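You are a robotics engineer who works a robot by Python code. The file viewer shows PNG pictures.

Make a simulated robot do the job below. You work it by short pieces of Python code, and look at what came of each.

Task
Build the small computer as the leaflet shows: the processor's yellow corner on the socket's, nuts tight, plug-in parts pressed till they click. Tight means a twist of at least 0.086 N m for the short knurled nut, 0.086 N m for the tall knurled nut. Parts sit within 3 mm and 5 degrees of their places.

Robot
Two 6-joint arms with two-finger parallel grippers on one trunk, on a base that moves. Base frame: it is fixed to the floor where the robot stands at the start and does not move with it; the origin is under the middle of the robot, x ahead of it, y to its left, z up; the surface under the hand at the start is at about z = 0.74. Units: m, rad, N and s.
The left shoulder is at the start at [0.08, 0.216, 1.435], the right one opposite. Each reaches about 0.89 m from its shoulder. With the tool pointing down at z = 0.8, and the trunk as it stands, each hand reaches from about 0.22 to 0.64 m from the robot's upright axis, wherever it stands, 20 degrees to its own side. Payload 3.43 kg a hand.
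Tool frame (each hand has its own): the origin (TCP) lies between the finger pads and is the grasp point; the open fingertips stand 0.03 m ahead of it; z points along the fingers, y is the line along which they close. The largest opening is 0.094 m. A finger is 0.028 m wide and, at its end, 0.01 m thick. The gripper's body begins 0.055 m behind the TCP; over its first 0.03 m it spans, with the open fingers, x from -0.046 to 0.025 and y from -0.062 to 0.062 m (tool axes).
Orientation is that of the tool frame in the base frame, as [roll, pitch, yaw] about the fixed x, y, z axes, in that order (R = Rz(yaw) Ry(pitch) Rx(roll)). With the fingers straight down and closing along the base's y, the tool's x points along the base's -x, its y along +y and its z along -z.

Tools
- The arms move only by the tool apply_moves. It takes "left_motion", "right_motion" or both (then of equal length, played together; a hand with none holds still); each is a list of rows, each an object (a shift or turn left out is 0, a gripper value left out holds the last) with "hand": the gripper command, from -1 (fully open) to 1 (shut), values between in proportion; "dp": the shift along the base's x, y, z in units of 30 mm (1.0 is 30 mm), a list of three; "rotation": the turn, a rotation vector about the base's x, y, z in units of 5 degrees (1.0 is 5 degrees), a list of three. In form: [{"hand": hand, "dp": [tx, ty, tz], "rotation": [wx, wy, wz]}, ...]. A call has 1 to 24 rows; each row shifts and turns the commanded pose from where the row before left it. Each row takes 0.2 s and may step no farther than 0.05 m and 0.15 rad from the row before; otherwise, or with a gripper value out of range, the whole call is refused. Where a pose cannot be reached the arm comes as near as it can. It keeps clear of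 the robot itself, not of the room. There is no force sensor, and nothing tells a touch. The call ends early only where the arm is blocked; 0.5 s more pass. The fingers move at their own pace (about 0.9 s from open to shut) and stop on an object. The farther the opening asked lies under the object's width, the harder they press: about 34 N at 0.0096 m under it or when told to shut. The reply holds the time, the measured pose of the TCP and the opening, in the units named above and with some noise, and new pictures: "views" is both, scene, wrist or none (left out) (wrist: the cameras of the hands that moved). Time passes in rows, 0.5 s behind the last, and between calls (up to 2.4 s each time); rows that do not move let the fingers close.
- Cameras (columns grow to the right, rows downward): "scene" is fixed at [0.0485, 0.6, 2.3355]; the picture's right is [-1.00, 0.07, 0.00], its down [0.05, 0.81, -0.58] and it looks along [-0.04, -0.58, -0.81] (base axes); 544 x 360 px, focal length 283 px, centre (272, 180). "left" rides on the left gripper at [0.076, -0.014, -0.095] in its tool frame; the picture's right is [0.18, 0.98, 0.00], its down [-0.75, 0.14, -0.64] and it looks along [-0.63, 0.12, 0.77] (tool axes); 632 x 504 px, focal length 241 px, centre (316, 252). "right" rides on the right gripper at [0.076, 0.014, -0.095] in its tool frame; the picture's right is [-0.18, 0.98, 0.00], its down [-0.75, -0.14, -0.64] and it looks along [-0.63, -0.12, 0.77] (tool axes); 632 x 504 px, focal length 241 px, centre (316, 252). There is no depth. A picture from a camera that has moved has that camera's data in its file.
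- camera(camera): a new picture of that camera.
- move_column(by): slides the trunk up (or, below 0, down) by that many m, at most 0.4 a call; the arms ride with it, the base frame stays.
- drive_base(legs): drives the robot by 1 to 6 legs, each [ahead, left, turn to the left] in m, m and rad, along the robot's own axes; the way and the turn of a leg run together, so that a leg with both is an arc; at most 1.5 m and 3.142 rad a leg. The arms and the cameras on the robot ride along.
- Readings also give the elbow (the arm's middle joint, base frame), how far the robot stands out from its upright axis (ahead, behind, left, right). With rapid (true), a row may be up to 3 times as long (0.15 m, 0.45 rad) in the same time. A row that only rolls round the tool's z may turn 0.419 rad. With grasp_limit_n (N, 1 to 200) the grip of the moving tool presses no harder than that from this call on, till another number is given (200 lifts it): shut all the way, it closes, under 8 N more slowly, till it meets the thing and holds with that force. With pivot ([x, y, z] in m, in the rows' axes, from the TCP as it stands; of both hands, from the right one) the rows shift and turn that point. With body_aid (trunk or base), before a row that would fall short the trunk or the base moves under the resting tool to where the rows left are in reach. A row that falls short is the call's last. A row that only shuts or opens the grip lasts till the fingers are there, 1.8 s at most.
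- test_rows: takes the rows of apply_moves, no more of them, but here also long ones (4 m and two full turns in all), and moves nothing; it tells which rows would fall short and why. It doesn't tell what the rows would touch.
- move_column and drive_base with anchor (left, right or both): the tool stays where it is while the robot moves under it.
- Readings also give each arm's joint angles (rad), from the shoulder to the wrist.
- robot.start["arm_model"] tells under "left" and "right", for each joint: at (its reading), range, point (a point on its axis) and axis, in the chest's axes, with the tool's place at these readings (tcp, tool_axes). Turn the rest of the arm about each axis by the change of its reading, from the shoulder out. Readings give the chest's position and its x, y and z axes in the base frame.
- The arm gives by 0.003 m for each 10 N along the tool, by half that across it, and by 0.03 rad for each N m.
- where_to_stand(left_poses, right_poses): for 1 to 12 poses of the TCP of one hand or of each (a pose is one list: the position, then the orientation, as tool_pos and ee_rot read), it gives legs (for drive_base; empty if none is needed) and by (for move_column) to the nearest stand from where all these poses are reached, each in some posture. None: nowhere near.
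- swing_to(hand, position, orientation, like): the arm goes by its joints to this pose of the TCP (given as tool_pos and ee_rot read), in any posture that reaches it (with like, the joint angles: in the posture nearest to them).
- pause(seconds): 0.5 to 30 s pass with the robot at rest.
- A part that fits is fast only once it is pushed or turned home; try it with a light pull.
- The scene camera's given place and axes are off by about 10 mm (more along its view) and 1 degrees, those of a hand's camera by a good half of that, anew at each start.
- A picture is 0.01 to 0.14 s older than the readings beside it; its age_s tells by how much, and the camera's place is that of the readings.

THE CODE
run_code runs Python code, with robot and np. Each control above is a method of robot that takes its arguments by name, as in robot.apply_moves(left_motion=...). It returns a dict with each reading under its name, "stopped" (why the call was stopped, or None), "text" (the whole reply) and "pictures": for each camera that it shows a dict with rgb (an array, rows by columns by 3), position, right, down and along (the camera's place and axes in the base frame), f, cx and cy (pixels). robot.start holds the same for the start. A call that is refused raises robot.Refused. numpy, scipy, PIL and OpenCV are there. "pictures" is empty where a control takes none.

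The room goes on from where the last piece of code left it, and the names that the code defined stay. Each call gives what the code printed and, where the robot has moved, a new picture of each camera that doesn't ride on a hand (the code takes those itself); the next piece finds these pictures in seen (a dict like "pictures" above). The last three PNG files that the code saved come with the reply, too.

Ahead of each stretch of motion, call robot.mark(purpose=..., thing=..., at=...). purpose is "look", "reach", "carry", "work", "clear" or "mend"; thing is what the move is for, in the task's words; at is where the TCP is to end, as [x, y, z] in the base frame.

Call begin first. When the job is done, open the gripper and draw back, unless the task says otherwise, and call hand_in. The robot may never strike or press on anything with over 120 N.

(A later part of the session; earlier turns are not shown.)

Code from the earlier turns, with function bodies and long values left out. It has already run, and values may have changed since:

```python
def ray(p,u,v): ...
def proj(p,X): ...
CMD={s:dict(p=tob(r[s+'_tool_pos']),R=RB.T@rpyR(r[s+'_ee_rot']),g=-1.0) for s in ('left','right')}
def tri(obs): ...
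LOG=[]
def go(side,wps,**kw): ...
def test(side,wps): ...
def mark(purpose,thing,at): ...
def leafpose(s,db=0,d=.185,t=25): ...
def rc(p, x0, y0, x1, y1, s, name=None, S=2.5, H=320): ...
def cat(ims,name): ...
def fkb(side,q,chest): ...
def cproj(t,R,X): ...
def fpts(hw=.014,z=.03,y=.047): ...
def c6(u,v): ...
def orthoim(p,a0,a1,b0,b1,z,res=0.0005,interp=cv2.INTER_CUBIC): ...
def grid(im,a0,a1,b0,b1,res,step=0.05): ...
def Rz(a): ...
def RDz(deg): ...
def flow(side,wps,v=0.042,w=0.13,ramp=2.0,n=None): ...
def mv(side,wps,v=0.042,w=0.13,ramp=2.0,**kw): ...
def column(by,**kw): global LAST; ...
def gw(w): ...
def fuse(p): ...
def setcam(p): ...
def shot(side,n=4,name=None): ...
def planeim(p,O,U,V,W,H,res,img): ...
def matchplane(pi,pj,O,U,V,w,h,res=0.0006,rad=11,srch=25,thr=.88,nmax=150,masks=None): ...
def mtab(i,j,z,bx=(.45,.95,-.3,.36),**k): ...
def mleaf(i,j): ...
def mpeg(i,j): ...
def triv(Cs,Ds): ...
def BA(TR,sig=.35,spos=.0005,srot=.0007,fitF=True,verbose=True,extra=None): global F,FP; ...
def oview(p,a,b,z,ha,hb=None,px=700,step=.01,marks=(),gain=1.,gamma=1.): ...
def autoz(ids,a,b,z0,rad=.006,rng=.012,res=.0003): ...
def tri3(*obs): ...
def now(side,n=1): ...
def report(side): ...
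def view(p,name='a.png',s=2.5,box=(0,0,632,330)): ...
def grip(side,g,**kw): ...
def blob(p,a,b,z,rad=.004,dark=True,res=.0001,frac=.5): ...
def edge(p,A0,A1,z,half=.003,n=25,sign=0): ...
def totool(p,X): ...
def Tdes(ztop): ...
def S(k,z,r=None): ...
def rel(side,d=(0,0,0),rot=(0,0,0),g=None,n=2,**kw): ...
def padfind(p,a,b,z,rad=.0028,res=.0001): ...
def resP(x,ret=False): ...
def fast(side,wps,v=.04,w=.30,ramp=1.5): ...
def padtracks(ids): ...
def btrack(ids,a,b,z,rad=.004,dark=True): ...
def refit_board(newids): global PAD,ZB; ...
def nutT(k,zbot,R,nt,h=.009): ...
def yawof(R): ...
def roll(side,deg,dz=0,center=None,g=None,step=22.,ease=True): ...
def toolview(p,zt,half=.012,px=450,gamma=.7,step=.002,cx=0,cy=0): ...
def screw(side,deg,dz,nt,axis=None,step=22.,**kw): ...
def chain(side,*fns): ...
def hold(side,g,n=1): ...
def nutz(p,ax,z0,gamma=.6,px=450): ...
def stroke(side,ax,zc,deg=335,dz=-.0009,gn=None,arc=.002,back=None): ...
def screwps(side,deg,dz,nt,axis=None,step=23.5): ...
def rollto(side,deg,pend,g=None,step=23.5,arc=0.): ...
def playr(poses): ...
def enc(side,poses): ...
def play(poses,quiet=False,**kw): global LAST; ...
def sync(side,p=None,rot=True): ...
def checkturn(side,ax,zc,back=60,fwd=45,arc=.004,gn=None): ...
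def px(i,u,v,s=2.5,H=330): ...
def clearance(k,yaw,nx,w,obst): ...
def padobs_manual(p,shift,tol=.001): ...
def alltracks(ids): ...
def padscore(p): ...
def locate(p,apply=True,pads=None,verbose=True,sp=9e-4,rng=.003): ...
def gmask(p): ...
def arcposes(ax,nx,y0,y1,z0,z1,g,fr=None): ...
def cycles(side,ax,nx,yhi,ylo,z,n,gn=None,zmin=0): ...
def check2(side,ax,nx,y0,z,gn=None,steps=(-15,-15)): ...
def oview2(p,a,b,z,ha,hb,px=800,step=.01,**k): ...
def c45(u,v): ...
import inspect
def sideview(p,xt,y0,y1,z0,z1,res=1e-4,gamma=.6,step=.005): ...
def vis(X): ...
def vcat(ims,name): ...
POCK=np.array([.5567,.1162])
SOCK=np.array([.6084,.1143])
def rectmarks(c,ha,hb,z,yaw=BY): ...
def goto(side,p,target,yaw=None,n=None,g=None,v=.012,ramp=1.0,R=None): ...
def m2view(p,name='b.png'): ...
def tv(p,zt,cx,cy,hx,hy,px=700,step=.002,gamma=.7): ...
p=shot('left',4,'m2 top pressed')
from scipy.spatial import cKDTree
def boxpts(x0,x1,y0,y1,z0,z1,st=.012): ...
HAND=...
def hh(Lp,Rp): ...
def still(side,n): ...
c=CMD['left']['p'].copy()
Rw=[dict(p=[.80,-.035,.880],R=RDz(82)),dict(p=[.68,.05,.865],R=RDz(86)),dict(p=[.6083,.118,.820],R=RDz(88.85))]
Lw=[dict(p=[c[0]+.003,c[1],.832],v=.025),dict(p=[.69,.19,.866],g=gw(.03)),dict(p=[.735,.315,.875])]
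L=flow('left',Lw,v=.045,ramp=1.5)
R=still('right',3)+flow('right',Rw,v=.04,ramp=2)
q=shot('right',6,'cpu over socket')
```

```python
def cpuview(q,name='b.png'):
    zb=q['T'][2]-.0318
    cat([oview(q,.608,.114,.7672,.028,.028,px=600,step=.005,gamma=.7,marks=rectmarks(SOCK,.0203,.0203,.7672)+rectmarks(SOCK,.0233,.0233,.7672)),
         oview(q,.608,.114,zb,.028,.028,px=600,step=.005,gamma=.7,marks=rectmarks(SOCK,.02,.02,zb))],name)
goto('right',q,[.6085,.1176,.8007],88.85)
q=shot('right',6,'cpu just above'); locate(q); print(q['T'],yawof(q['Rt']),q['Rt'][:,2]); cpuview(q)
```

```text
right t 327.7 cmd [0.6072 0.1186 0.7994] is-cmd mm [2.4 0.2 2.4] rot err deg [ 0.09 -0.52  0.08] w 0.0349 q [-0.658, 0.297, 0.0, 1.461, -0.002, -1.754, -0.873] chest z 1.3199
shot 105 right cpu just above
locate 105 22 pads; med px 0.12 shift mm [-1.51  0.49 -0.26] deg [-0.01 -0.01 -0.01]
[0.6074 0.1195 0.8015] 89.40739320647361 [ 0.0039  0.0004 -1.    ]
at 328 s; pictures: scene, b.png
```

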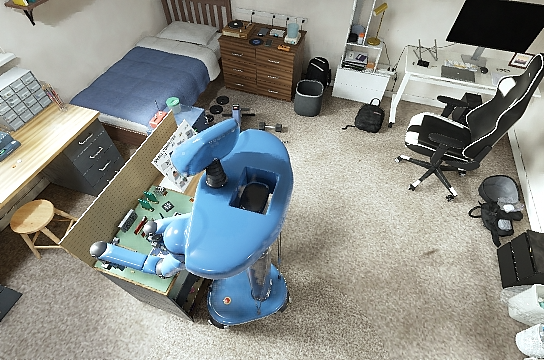

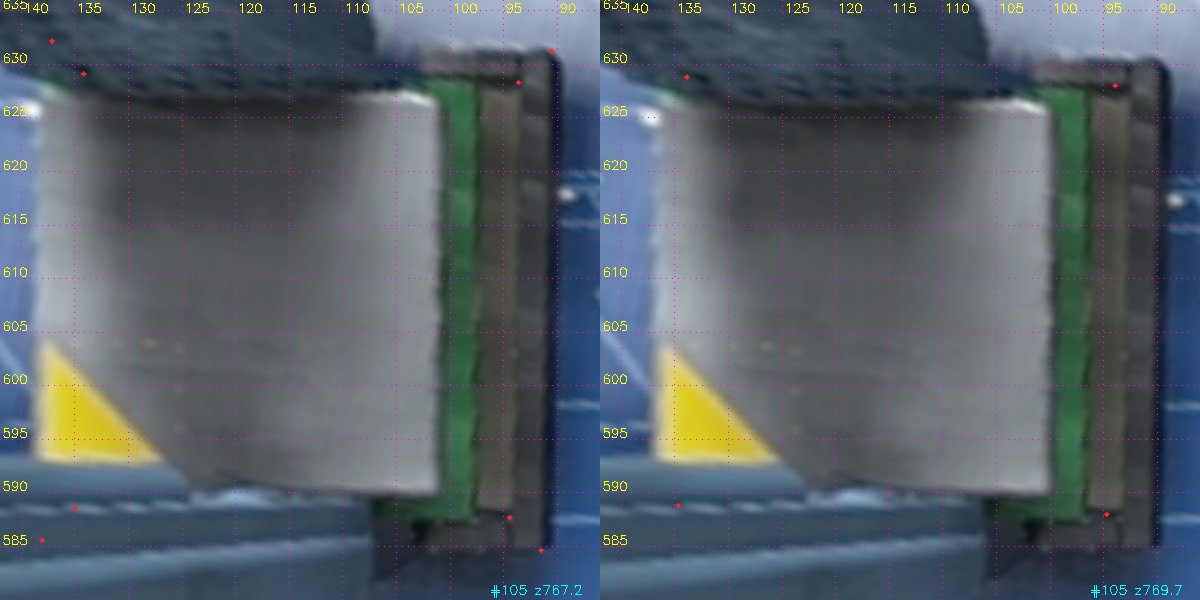

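```python
rel('right',(0.9,-1.6,-1.2),rot=(0,0,-.45),n=2)
q=shot('right',6,'cpu just above'); locate(q); print(q['T'],yawof(q['Rt']),q['Rt'][:,2]); cpuview(q)
```

```text
right t 328.3 cmd [0.6082 0.1171 0.7982] is-cmd mm [0.9 0.4 2.7] rot err deg [ 0.23 -0.36 -0.05] w 0.0349 q [-0.653, 0.295, 0.0, 1.459, 0.002, -1.752, -0.867] chest z 1.32
shot 106 right cpu just above
locate 106 23 pads; med px 0.12 shift mm [-0.23  0.52  0.53] deg [-0.   -0.02  0.04]
[0.6084 0.1181 0.8012] 88.88166799281345 [ 0.0015  0.0029 -1.    ]
at 328 s; pictures: scene, b.png
```

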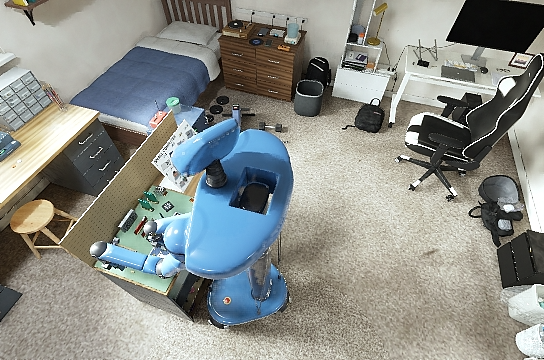

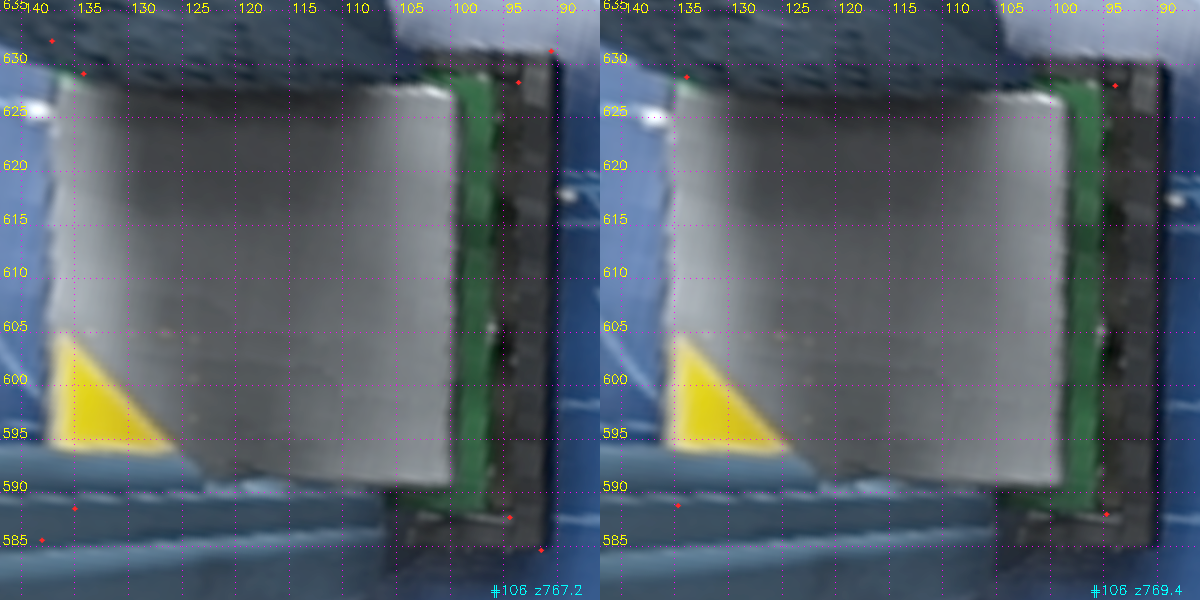

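```python
c=CMD['right']; p1=c['p']+[0,-.0006,-.0006]
go('right',[dict(p=p1,n=1),dict(p=p1+[0,0,-.0033],n=2)])
q=shot('right',6,'cpu in'); locate(q); print(q['T'],yawof(q['Rt']),q['Rt'][:,2]); cpuview(q)
cat([tv(LOG[i],.0305,.004,0,.025,.025,px=560,step=.005) for i in (106,q['id'])],'a.png')
```

```text
right t 328.9 cmd [0.6081 0.1164 0.7943] is-cmd mm [0.1 1.4 6.2] rot err deg [ 0.47 -0.39 -0.04] w 0.0349 q [-0.651, 0.293, 0.0, 1.461, 0.005, -1.749, -0.869] chest z 1.3196
shot 107 right cpu in
locate 107 20 pads; med px 0.10 shift mm [0.22 0.17 0.42] deg [-0.01 -0.01  0.02]
[0.6084 0.1178 0.8009] 88.8614319099667 [ 0.0018  0.007  -1.    ]
at 329 s; pictures: scene, b.png, a.png
```

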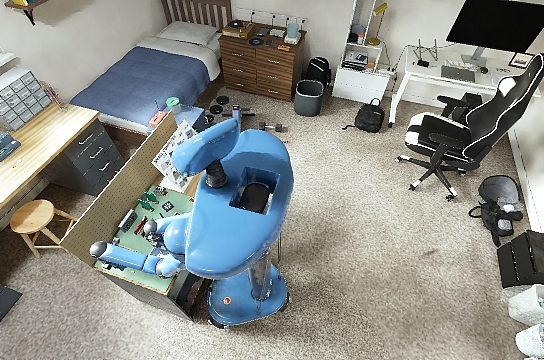

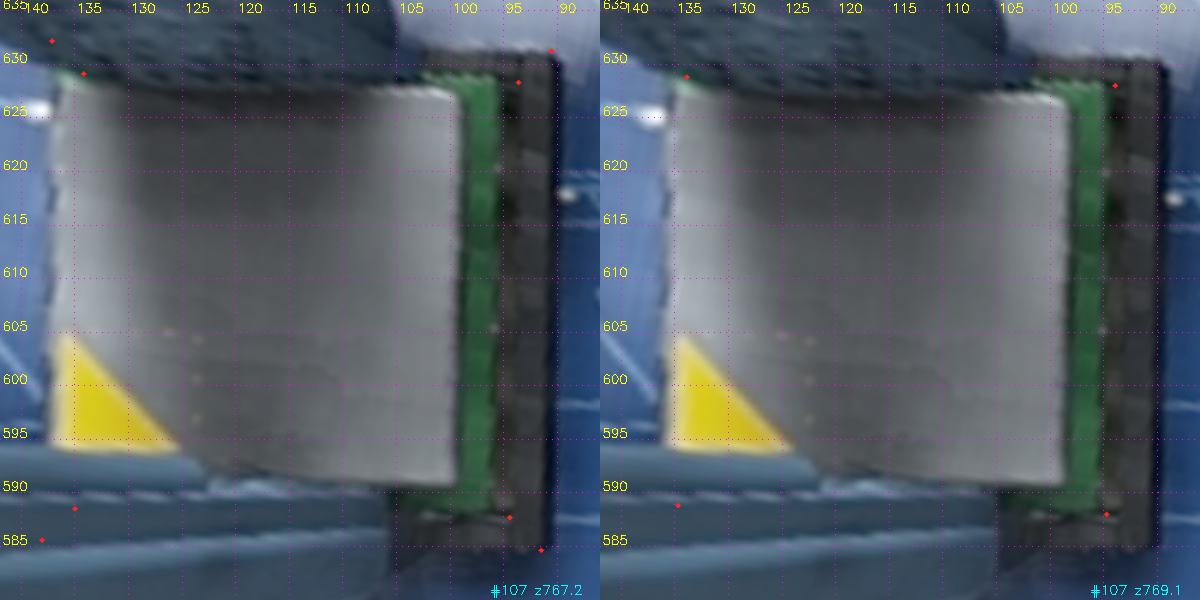

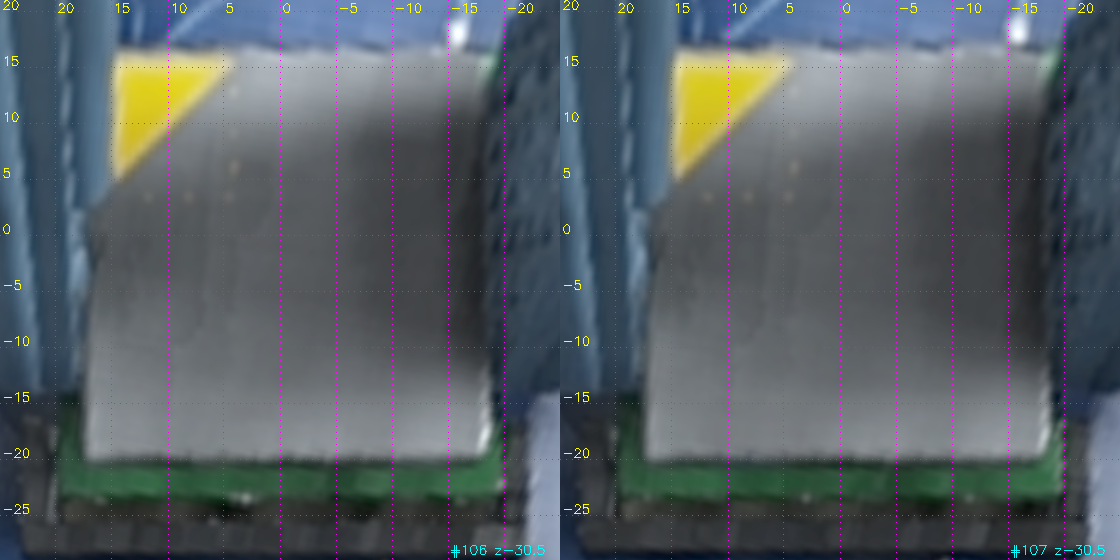

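```python
c=CMD['right']; p1=c['p']+[0,-.0003,.0042]
go('right',[dict(p=p1,n=2)])
q=shot('right',6,'cpu eased'); locate(q); print(q['T'],yawof(q['Rt']),q['Rt'][:,2])
def cpuview(q,name='b.png'):
    zb=q['T'][2]-.0326
    cat([oview(q,.608,.114,.7678,.028,.028,px=600,step=.005,gamma=.55,marks=rectmarks(SOCK,.0203,.0203,.7678)+rectmarks(SOCK,.0233,.0233,.7678)),
         oview(q,.608,.114,zb,.028,.028,px=600,step=.005,gamma=.55,marks=rectmarks(SOCK,.02,.02,zb))],name)
cpuview(q)
```

```text
right t 329.6 cmd [0.6082 0.1161 0.7985] is-cmd mm [ 0.3 -0.4  2.1] rot err deg [ 0.2  -0.43 -0.03] w 0.0349 q [-0.651, 0.291, 0.0, 1.466, 0.0, -1.754, -0.869] chest z 1.3191
shot 108 right cpu eased
locate 108 22 pads; med px 0.09 shift mm [-0.08  0.69  0.33] deg [-0.01 -0.01  0.02]
[0.6083 0.1163 0.8008] 88.86141983617901 [ 0.0022  0.0022 -1.    ]
at 330 s; pictures: scene, b.png
```

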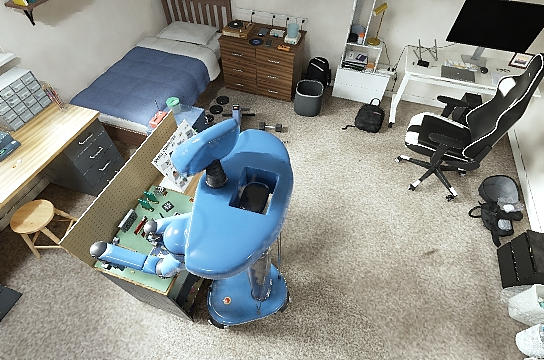

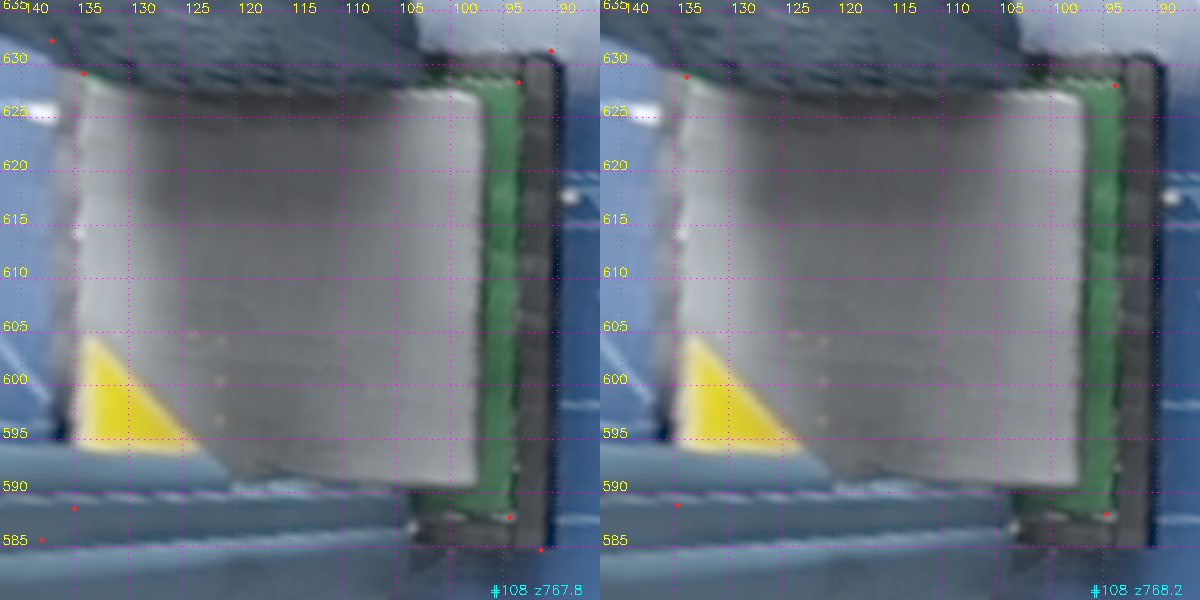

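```python
rel('right',(0,0.3,-3.0),n=2)
q=shot('right',6,'cpu down'); locate(q); print(q['T'],yawof(q['Rt']),q['Rt'][:,2]); cpuview(q)
```

```text
right t 330.1 cmd [0.6081 0.1164 0.7955] is-cmd mm [-0.5 -0.7  3.8] rot err deg [ 0.03 -0.39  0.01] w 0.0349 q [-0.653, 0.291, 0.0, 1.459, -0.002, -1.751, -0.869] chest z 1.3201
shot 109 right cpu down
locate 109 20 pads; med px 0.10 shift mm [0.05 0.66 0.18] deg [-0.01 -0.01 -0.01]
[0.6079 0.1164 0.7993] 88.8788289274829 [ 0.0019 -0.0001 -1.    ]
at 330 s; pictures: scene, b.png
```

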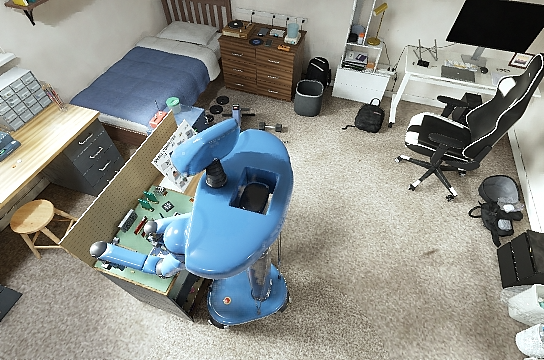

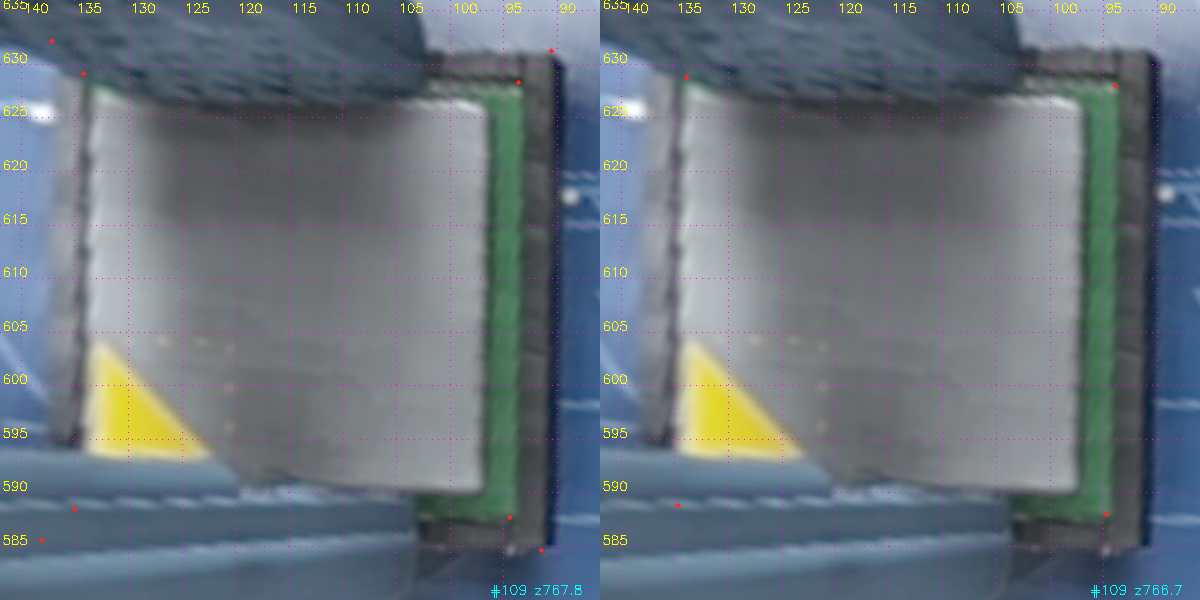

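```python
mark('work','processor: let it settle and press it home',[.6084,.1143,.799])
rel('right',(0,0,1.2),n=1,quiet=True)
grip('right',gw(.041))
q=shot('right',6,'cpu released'); locate(q); print(q['T'],yawof(q['Rt']),q['Rt'][:,2])
cat([oview(q,.608,.114,.7672,.028,.028,px=700,step=.005,gamma=.6,marks=rectmarks(SOCK,.0203,.0203,.7672)+rectmarks(SOCK,.0233,.0233,.7672)),oview(LOG[109],.608,.114,.7672,.028,.028,px=700,step=.005,gamma=.6,marks=rectmarks(SOCK,.0203,.0203,.7672)+rectmarks(SOCK,.0233,.0233,.7672))],'b.png')
```

```text
right t 331.6 cmd [0.6081 0.1164 0.7967] is-cmd mm [-0.3 -0.3  2.7] rot err deg [-0.09 -0.23 -0.03] w 0.041 q [-0.653, 0.293, 0.0, 1.457, 0.0, -1.752, -0.867] chest z 1.32
shot 110 right cpu released
locate 110 23 pads; med px 0.11 shift mm [ 0.05  0.47 -0.07] deg [-0.   -0.01 -0.03]
[0.6079 0.1164 0.7993] 88.83065283989129 [-0.0009 -0.0019 -1.    ]
at 332 s; pictures: scene, b.png
```

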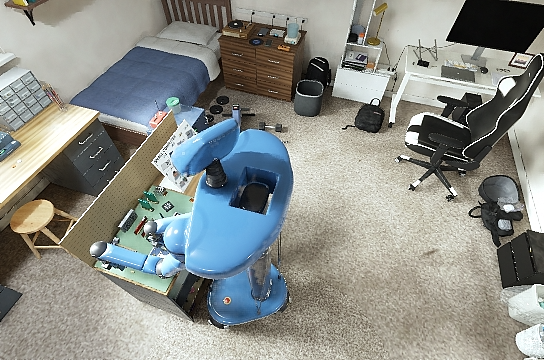

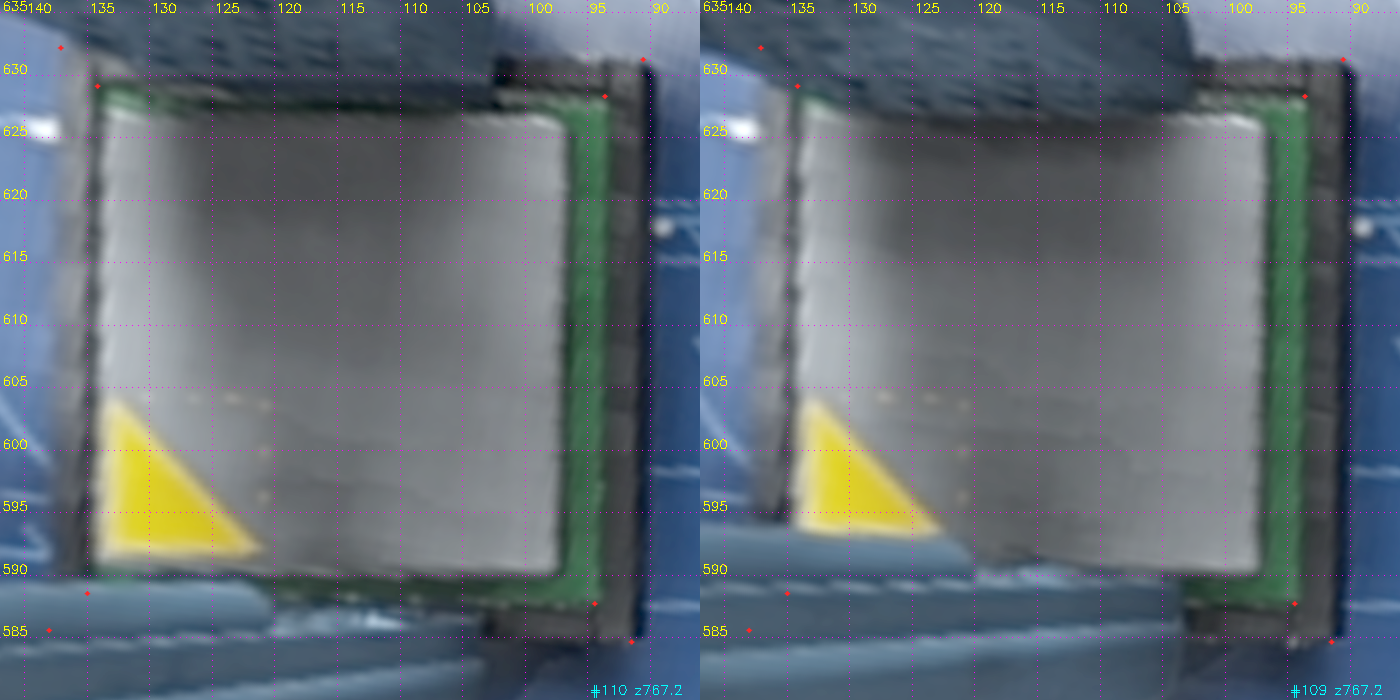

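```python
c=CMD['right']['p'].copy()
go('right',[dict(p=c+[0,0,.006],n=1),dict(p=c+[.0003,-.002,.008],n=1)],quiet=True)
grip('right',gw(.010),quiet=True)
go('right',[dict(p=c+[.0003,-.002,.002],n=1),dict(p=c+[.0003,-.002,-.0055],n=3)])
q=shot('right',6,'cpu pressed'); locate(q); print(q['T'],yawof(q['Rt']),q['Rt'][:,2])
cat([oview(q,.608,.114,.7682,.028,.028,px=700,step=.005,gamma=.6),oview(LOG[110],.608,.114,.7682,.028,.028,px=700,step=.005,gamma=.6)],'b.png')
```

```text
right t 334.4 cmd [0.6083 0.1142 0.7913] is-cmd mm [ 0.   0.2 11. ] rot err deg [-0.02 -0.49 -0.11] w 0.01 q [-0.648, 0.293, 0.0, 1.463, -0.002, -1.756, -0.873] chest z 1.3206
shot 111 right cpu pressed
locate 111 22 pads; med px 0.10 shift mm [-0.22  0.16 -0.01] deg [ 0.01 -0.    0.01]
[0.6081 0.1143 0.8019] 88.78827453989 [ 0.0035 -0.0009 -1.    ]
at 334 s; pictures: scene, b.png
```

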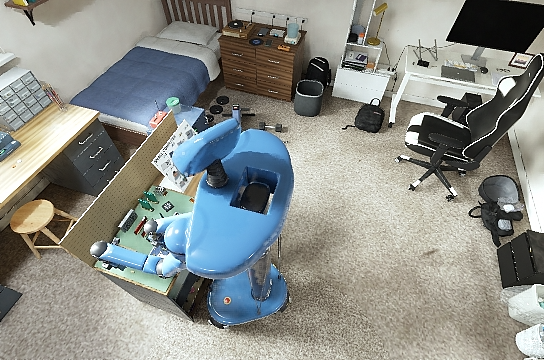

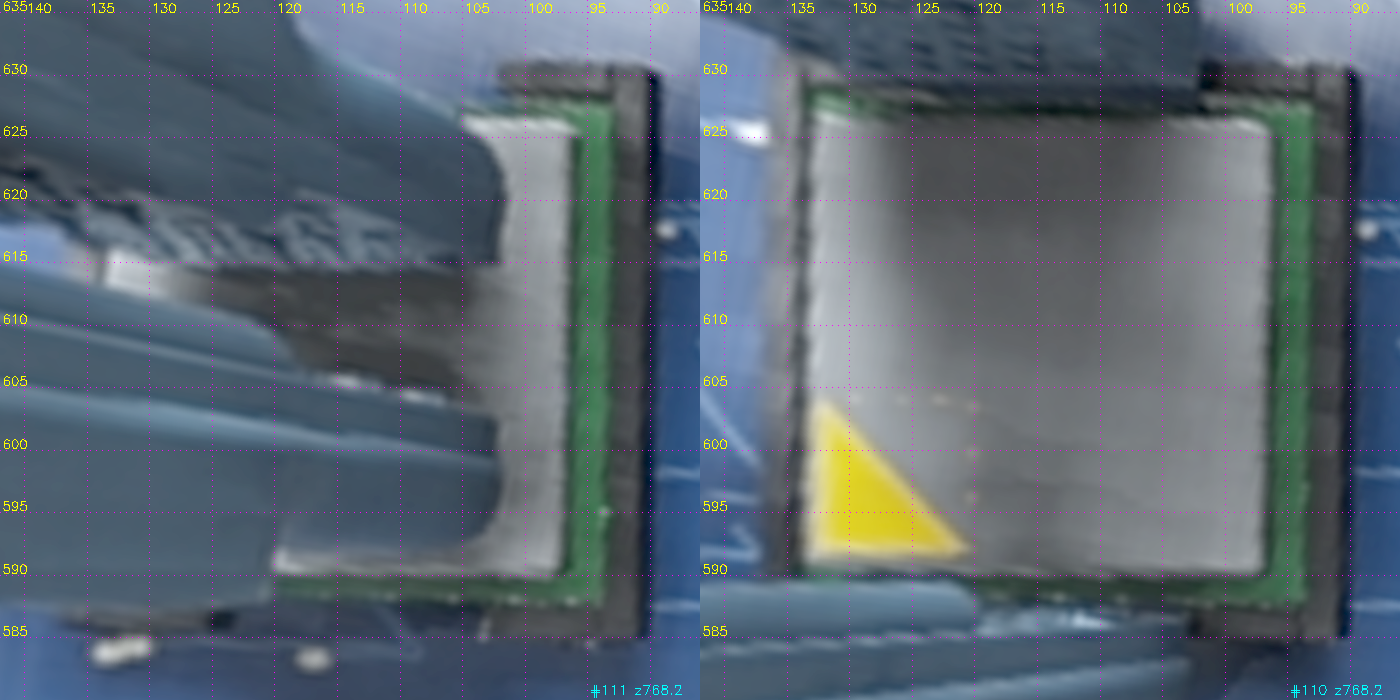

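```python
def vis(X,lo=0):
    out=[]
    for l in LOG[lo:]:
        d=np.array(X)-l['position']
        if d@l['along']<.03: continue
        uv=proj(l,X)
        if 10<uv[0]<622 and 10<uv[1]<494 and ('w' not in l or gmask(l)[int(uv[1]),int(uv[0])]): out.append((l['id'],l['side'][0],int(np.linalg.norm(d)*1e3)))
    return sorted(out,key=lambda t:t[2])[:10]
print(vis([.575,-.226,.753])); print(vis([.846,-.228,.78])); print(vis([.745,-.145,.76]))
```

```text
[(1, 'r', 307), (68, 'r', 309), (6, 'r', 319), (67, 'r', 327), (10, 'r', 330), (58, 'r', 340), (60, 'r', 342), (61, 'r', 342), (62, 'r', 342), (59, 'r', 343)]
[(55, 'r', 165), (54, 'r', 174), (72, 'r', 373), (73, 'r', 373), (71, 'r', 374), (6, 'r', 376), (3, 'r', 393), (1, 'r', 404), (4, 'r', 404), (10, 'r', 473)]
[(68, 'r', 150), (67, 'r', 183), (14, 'r', 237), (8, 'r', 238), (75, 'r', 276), (6, 'r', 337), (65, 'r', 375), (10, 'r', 405), (0, 'l', 451), (20, 'l', 453)]
at 334 s; pictures: none, as the robot has not moved
```

```python
cat([oview(LOG[i],.575,-.226,.7535,.075,.05,px=700,step=.01) for i in (1,68,6)],'a.png')
cat([oview(LOG[i],.846,-.228,.752,.06,.05,px=700,step=.01,gamma=.7) for i in (55,54)],'b.png')
view(LOG[55],'c.png',2,(0,0,632,504))
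for i in (1,68,6,55,54): print(i,LOG[i]['position'])
```

```text
1 [ 0.554  -0.2654  1.0572]
68 [ 0.8355 -0.1121  0.8761]
6 [ 0.607  -0.1733  1.0662]
55 [ 0.735  -0.3037  0.876 ]
54 [ 0.7368 -0.3037  0.8937]
at 334 s; pictures: a.png, b.png, c.png
```

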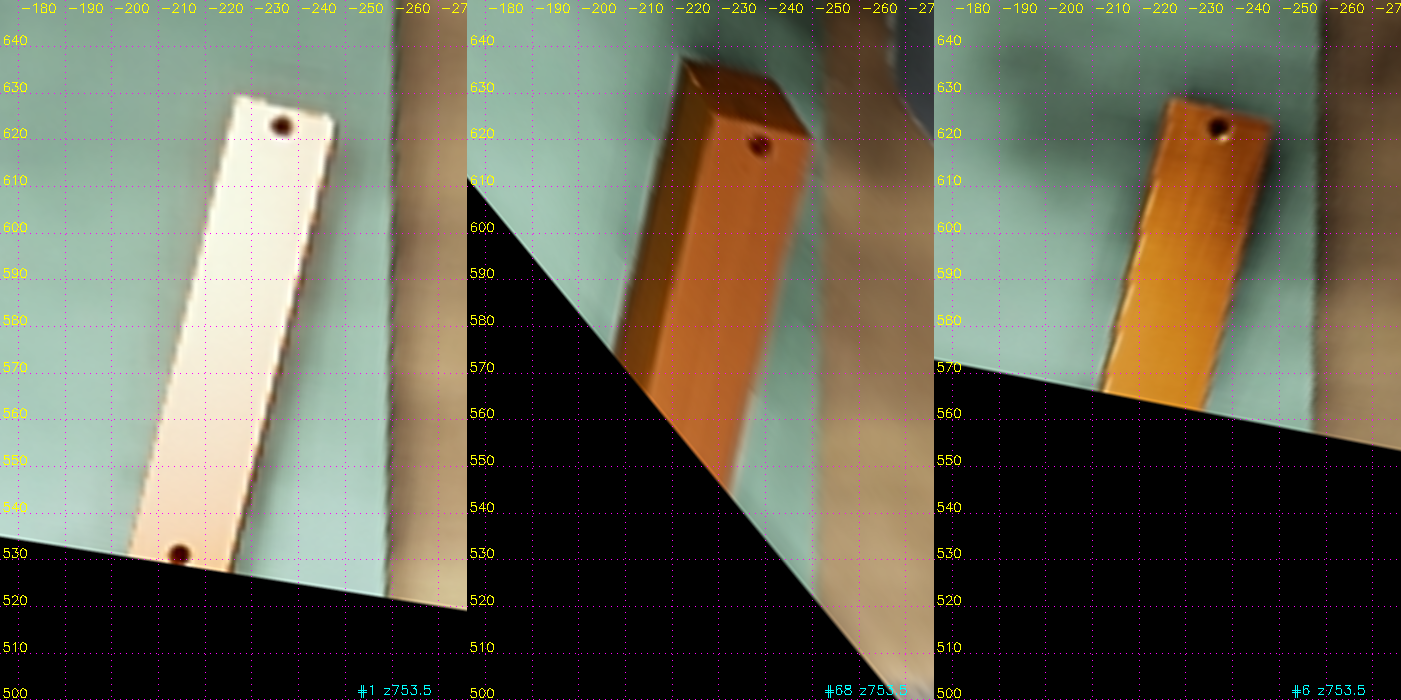

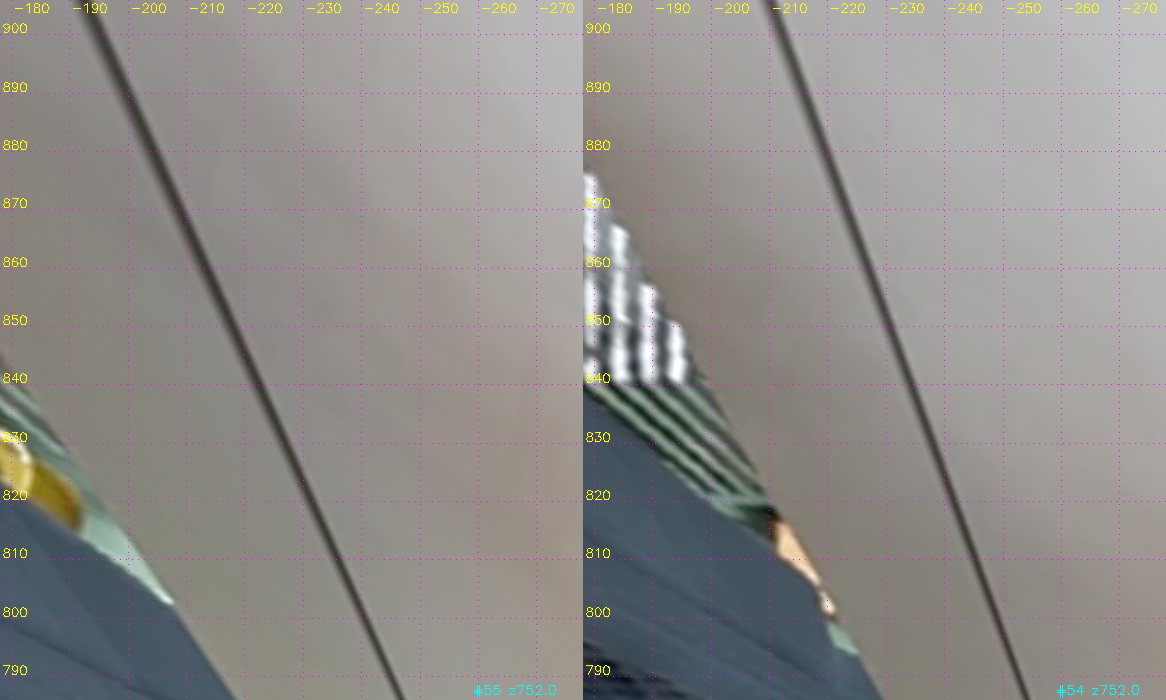

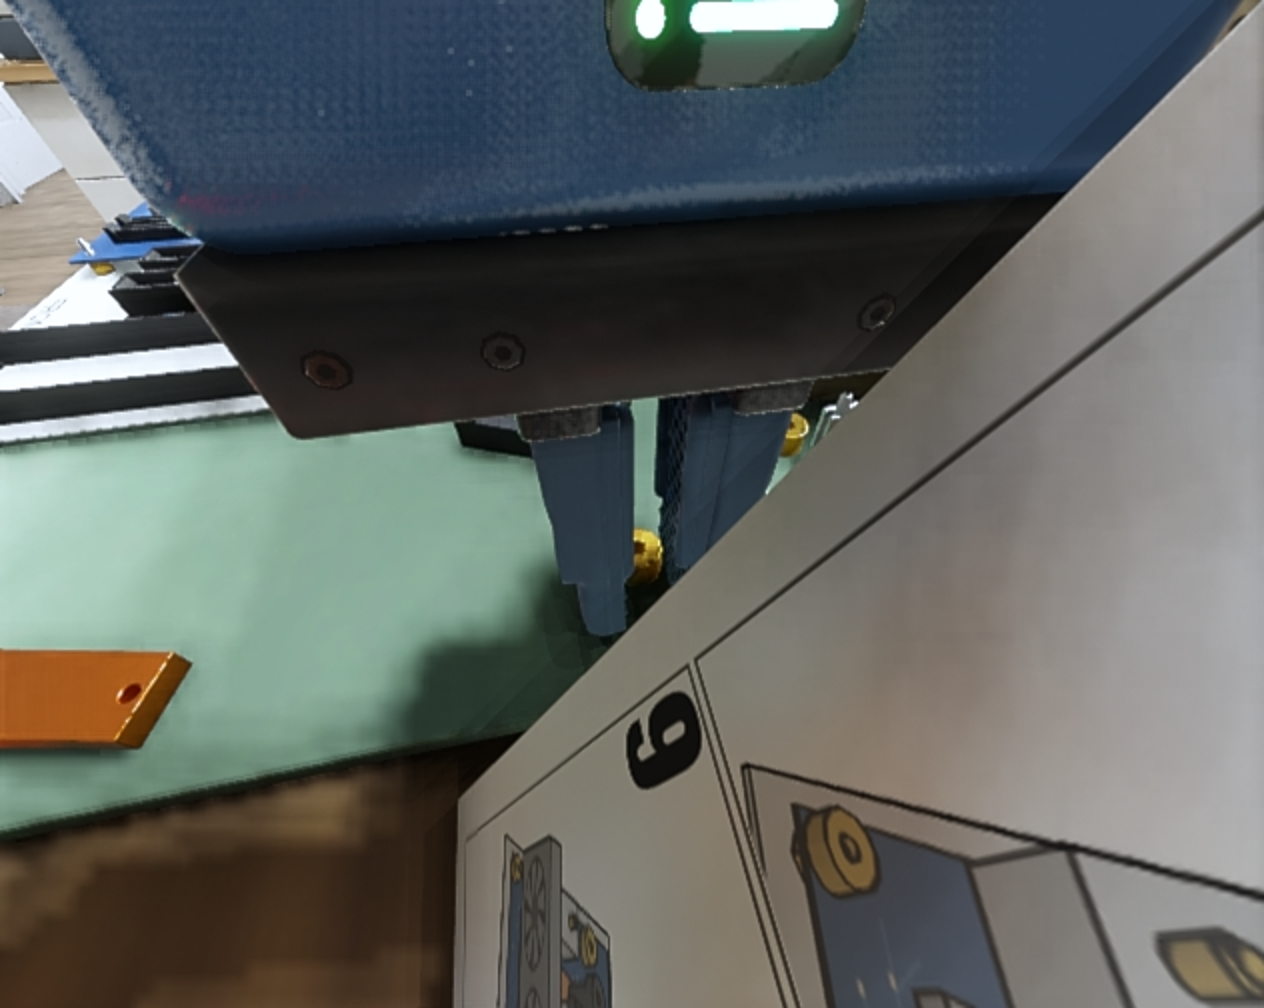

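```python
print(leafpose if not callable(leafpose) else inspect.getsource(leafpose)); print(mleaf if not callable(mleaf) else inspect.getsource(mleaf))
def rot2(u,v): return 632-u/2-.5+.25,504-v/2-.5+.25
n_=np.array([-np.sin(np.radians(55)),0,np.cos(np.radians(55))]); o_=np.array([.698,0,.7485])
def onleaf(p,u,v):
    d=ray(p,*rot2(u,v)); return p['position']+d*((o_-p['position'])@n_)/(d@n_)
for uv in [(1264,2),(1060,195),(890,368),(660,610),(460,795)]: print(onleaf(LOG[55],*uv)*1e3)
for uv in [(56,490),(0,615)]: print('2',onleaf(LOG[2],*uv)*1e3)
for uv in [(121,316),(0,575)]: print('3',onleaf(LOG[3],*uv)*1e3)
for uv in [(170,232),(0,600)]: print('4',onleaf(LOG[4],*uv)*1e3)
view(LOG[6],'a.png',2,(0,0,632,504)); view(LOG[1],'b.png',2,(0,0,632,504)); view(LOG[72],'c.png',2,(0,0,632,504))
```

```text
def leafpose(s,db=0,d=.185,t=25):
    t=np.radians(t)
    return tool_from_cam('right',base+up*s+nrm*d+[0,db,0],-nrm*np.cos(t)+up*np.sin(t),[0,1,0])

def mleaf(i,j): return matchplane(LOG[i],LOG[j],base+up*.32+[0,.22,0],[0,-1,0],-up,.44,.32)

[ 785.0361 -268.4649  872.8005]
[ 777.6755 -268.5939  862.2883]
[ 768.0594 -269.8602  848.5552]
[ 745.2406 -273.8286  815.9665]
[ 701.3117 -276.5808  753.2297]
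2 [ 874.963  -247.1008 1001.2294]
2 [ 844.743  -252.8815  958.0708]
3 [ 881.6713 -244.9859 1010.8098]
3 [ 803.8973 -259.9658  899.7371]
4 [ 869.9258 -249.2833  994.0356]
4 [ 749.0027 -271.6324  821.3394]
at 334 s; pictures: a.png, b.png, c.png
```

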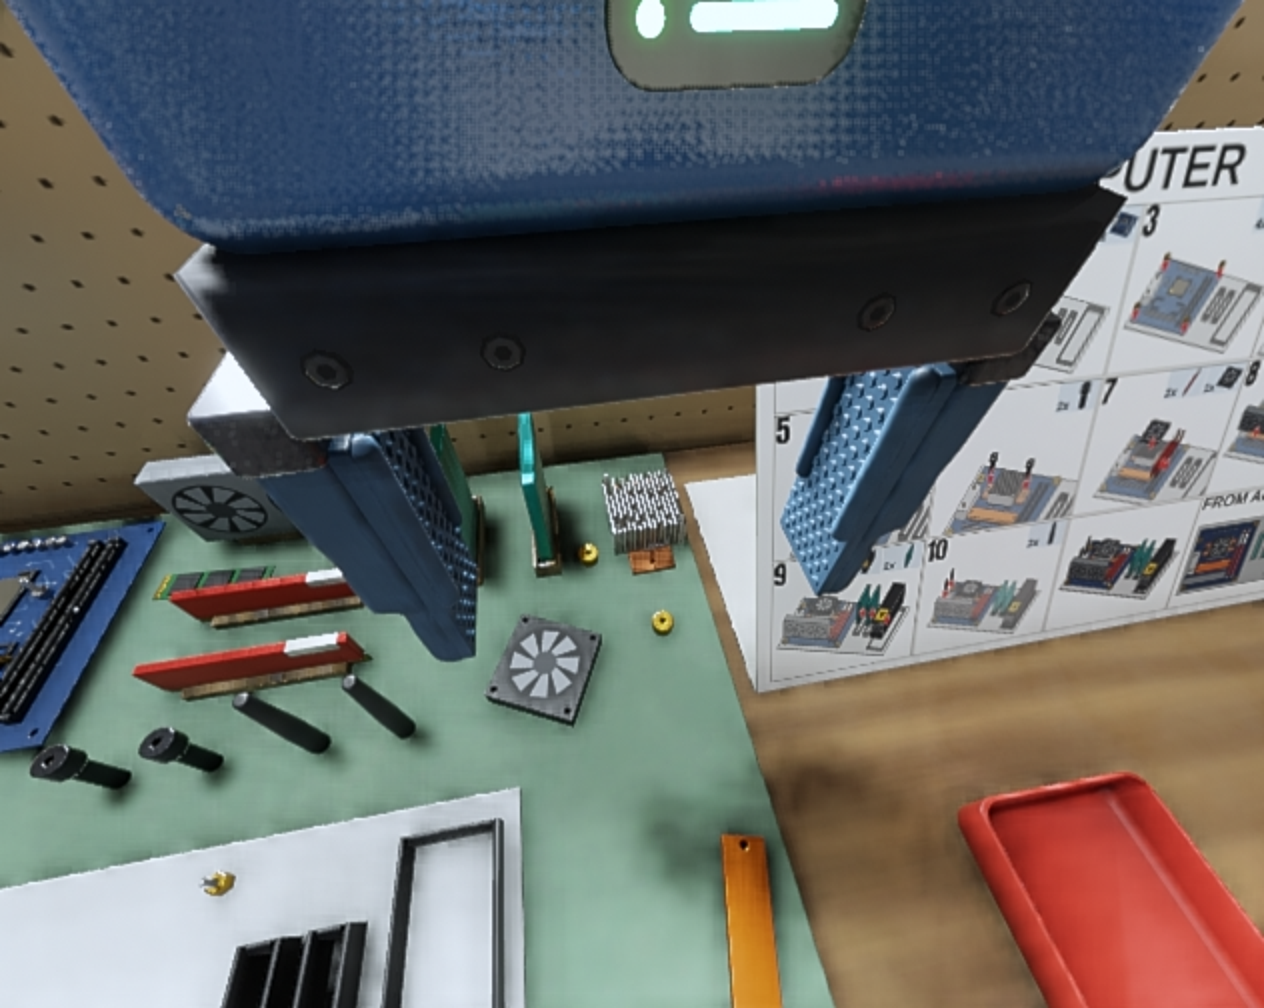

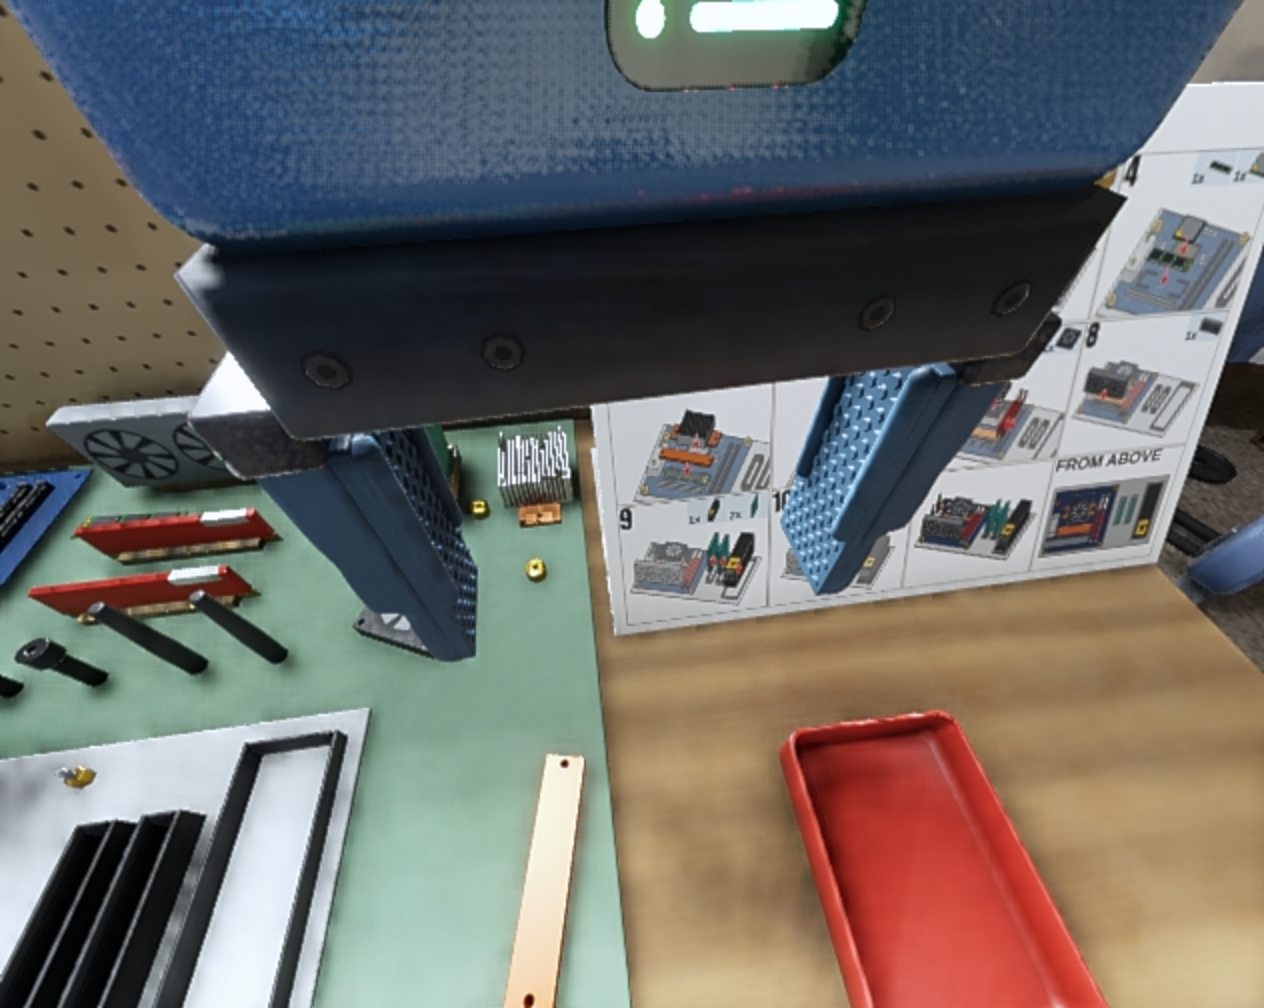

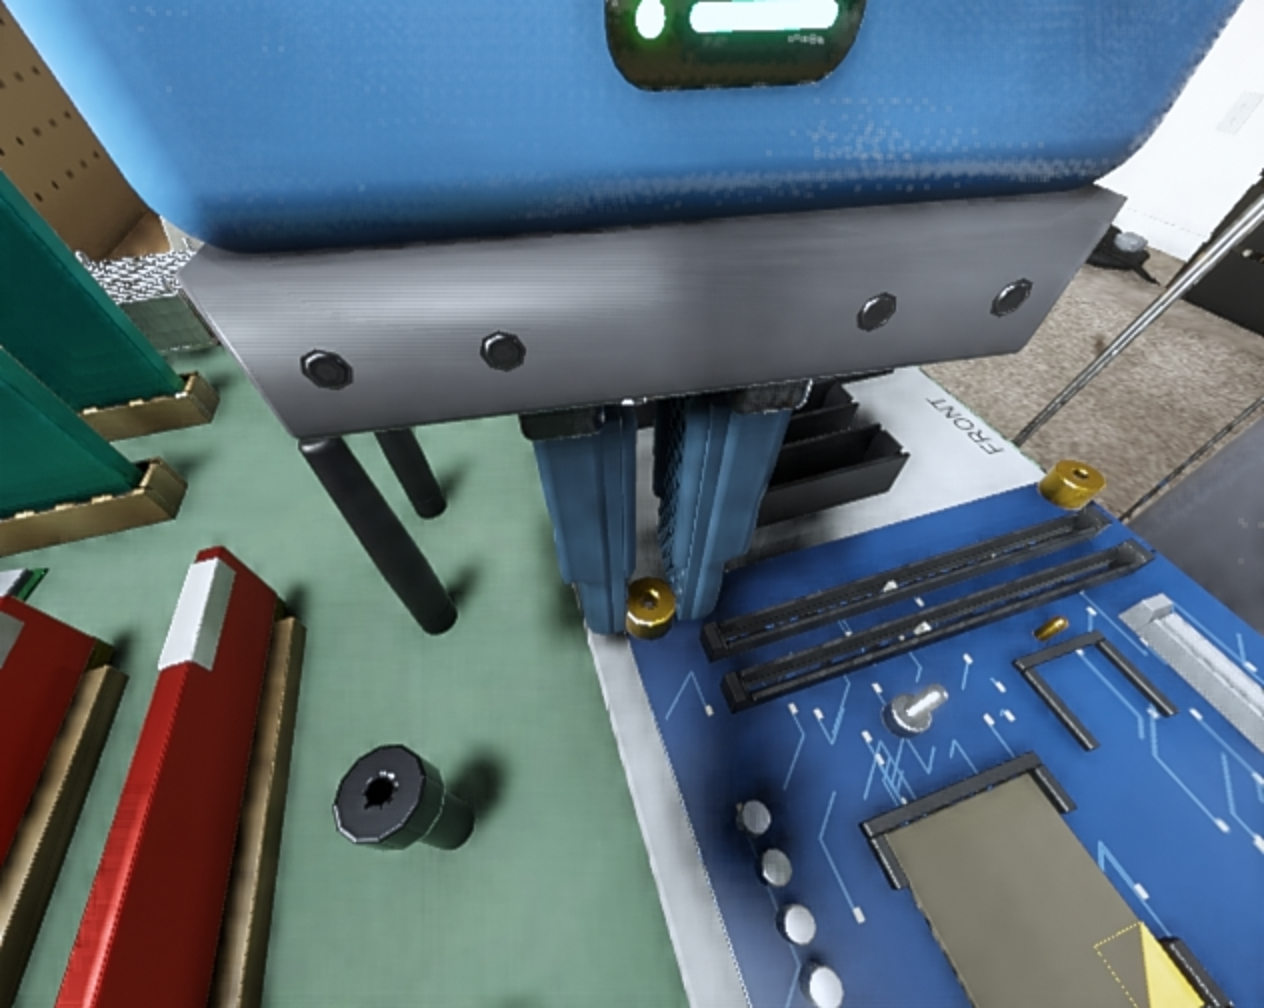

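```python
def t2(*obs): return tri([(LOG[i],*rot2(u,v)) for i,u,v in obs])
print('top-left',t2((2,56,490),(3,121,316)))
print('top-right',t2((2,1213,488),(3,1086,310)))
print('bottom-left',t2((6,758,691),(1,615,635),(55,460,795)))
print('9-panel top-left',t2((55,745,765),(3,0,0)) if False else '')
def edgeplane(i,uv1,uv2):
    p=LOG[i]; n=np.cross(ray(p,*rot2(*uv1)),ray(p,*rot2(*uv2))); n/=np.linalg.norm(n); return n,n@p['position']
E=[edgeplane(55,(1264,2),(460,795)),edgeplane(2,(56,490),(0,615)),edgeplane(3,(121,316),(0,575)),edgeplane(4,(170,232),(0,600)),edgeplane(6,(756,385),(758,691)),edgeplane(1,(592,405),(615,635))]
for z in (.76,.85,.9,.95,1.0):
    A=np.array([n[:2] for n,d in E]); y=np.array([d-n[2]*z for n,d in E]); x=np.linalg.lstsq(A,y,rcond=None)[0]; print(z,x*1e3,((A@x-y)*1e3).round(1))
```

```text
top-left (array([ 0.8516, -0.2752,  1.0044]), [array([-0., -0.]), array([0., 0.])])
top-right (array([ 0.8456, -0.701 ,  1.0041]), [array([ 0.3, -0.1]), array([-0.2,  0.1])])
bottom-left (array([ 0.6991, -0.2755,  0.7461]), [array([ 0.2, -0.3]), array([0.2, 0.4]), array([ 0.5, -1.3])])
9-panel top-left 
0.76 [ 708.5057 -275.9205] [-1.1  0.5  0.   0.5  0.3 -0. ]
0.85 [ 760.7136 -276.5168] [-0.7  0.1 -0.1  0.5 -0.1  0.4]
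0.9 [ 789.718 -276.848] [-0.4 -0.1 -0.3  0.5 -0.4  0.6]
0.95 [ 818.7224 -277.1793] [-0.1 -0.3 -0.4  0.5 -0.6  0.8]
1.0 [ 847.7268 -277.5105] [ 0.2 -0.5 -0.5  0.5 -0.9  1. ]
at 334 s; pictures: none, as the robot has not moved
```

```python
c=CMD['right']['p'].copy()
wps=[dict(p=[c[0],c[1],.822],v=.025),dict(p=[.60,.04,.842],R=RDz(68),g=gw(.032)),dict(p=[.58,-.17,.842],R=RDz(0)),dict(p=[.577,-.2254,.822],R=RDz(-13.6))]
test('right',wps)
mark('reach','orange plate (M.2 heat spreader)',[.577,-.2254,.780])
mv('right',wps,v=.045,w=.137,ramp=1.5)
q=shot('right',6,'over spreader'); print(q['T'],yawof(q['Rt']),q['Rt'][:,2])
view(q,'a.png',2,(0,0,632,504))
cat([oview(q,.577,-.2254,.755,.06,.035,px=960,step=.005,gamma=.9)],'b.png')
```

```text
every row is in reach
right t 338.1 cmd [ 0.577  -0.2255  0.8219] is-cmd mm [0.6 0.6 3.3] rot err deg [-0.11  0.2  -0.12] w 0.0319 q [0.19, -0.047, 0.0, 1.969, -0.002, -1.923, 0.079] chest z 1.3192
shot 112 right over spreader
[ 0.5774 -0.225   0.8254] -13.692813651567294 [-0.0036 -0.0009 -1.    ]
at 338 s; pictures: scene, a.png, b.png
```

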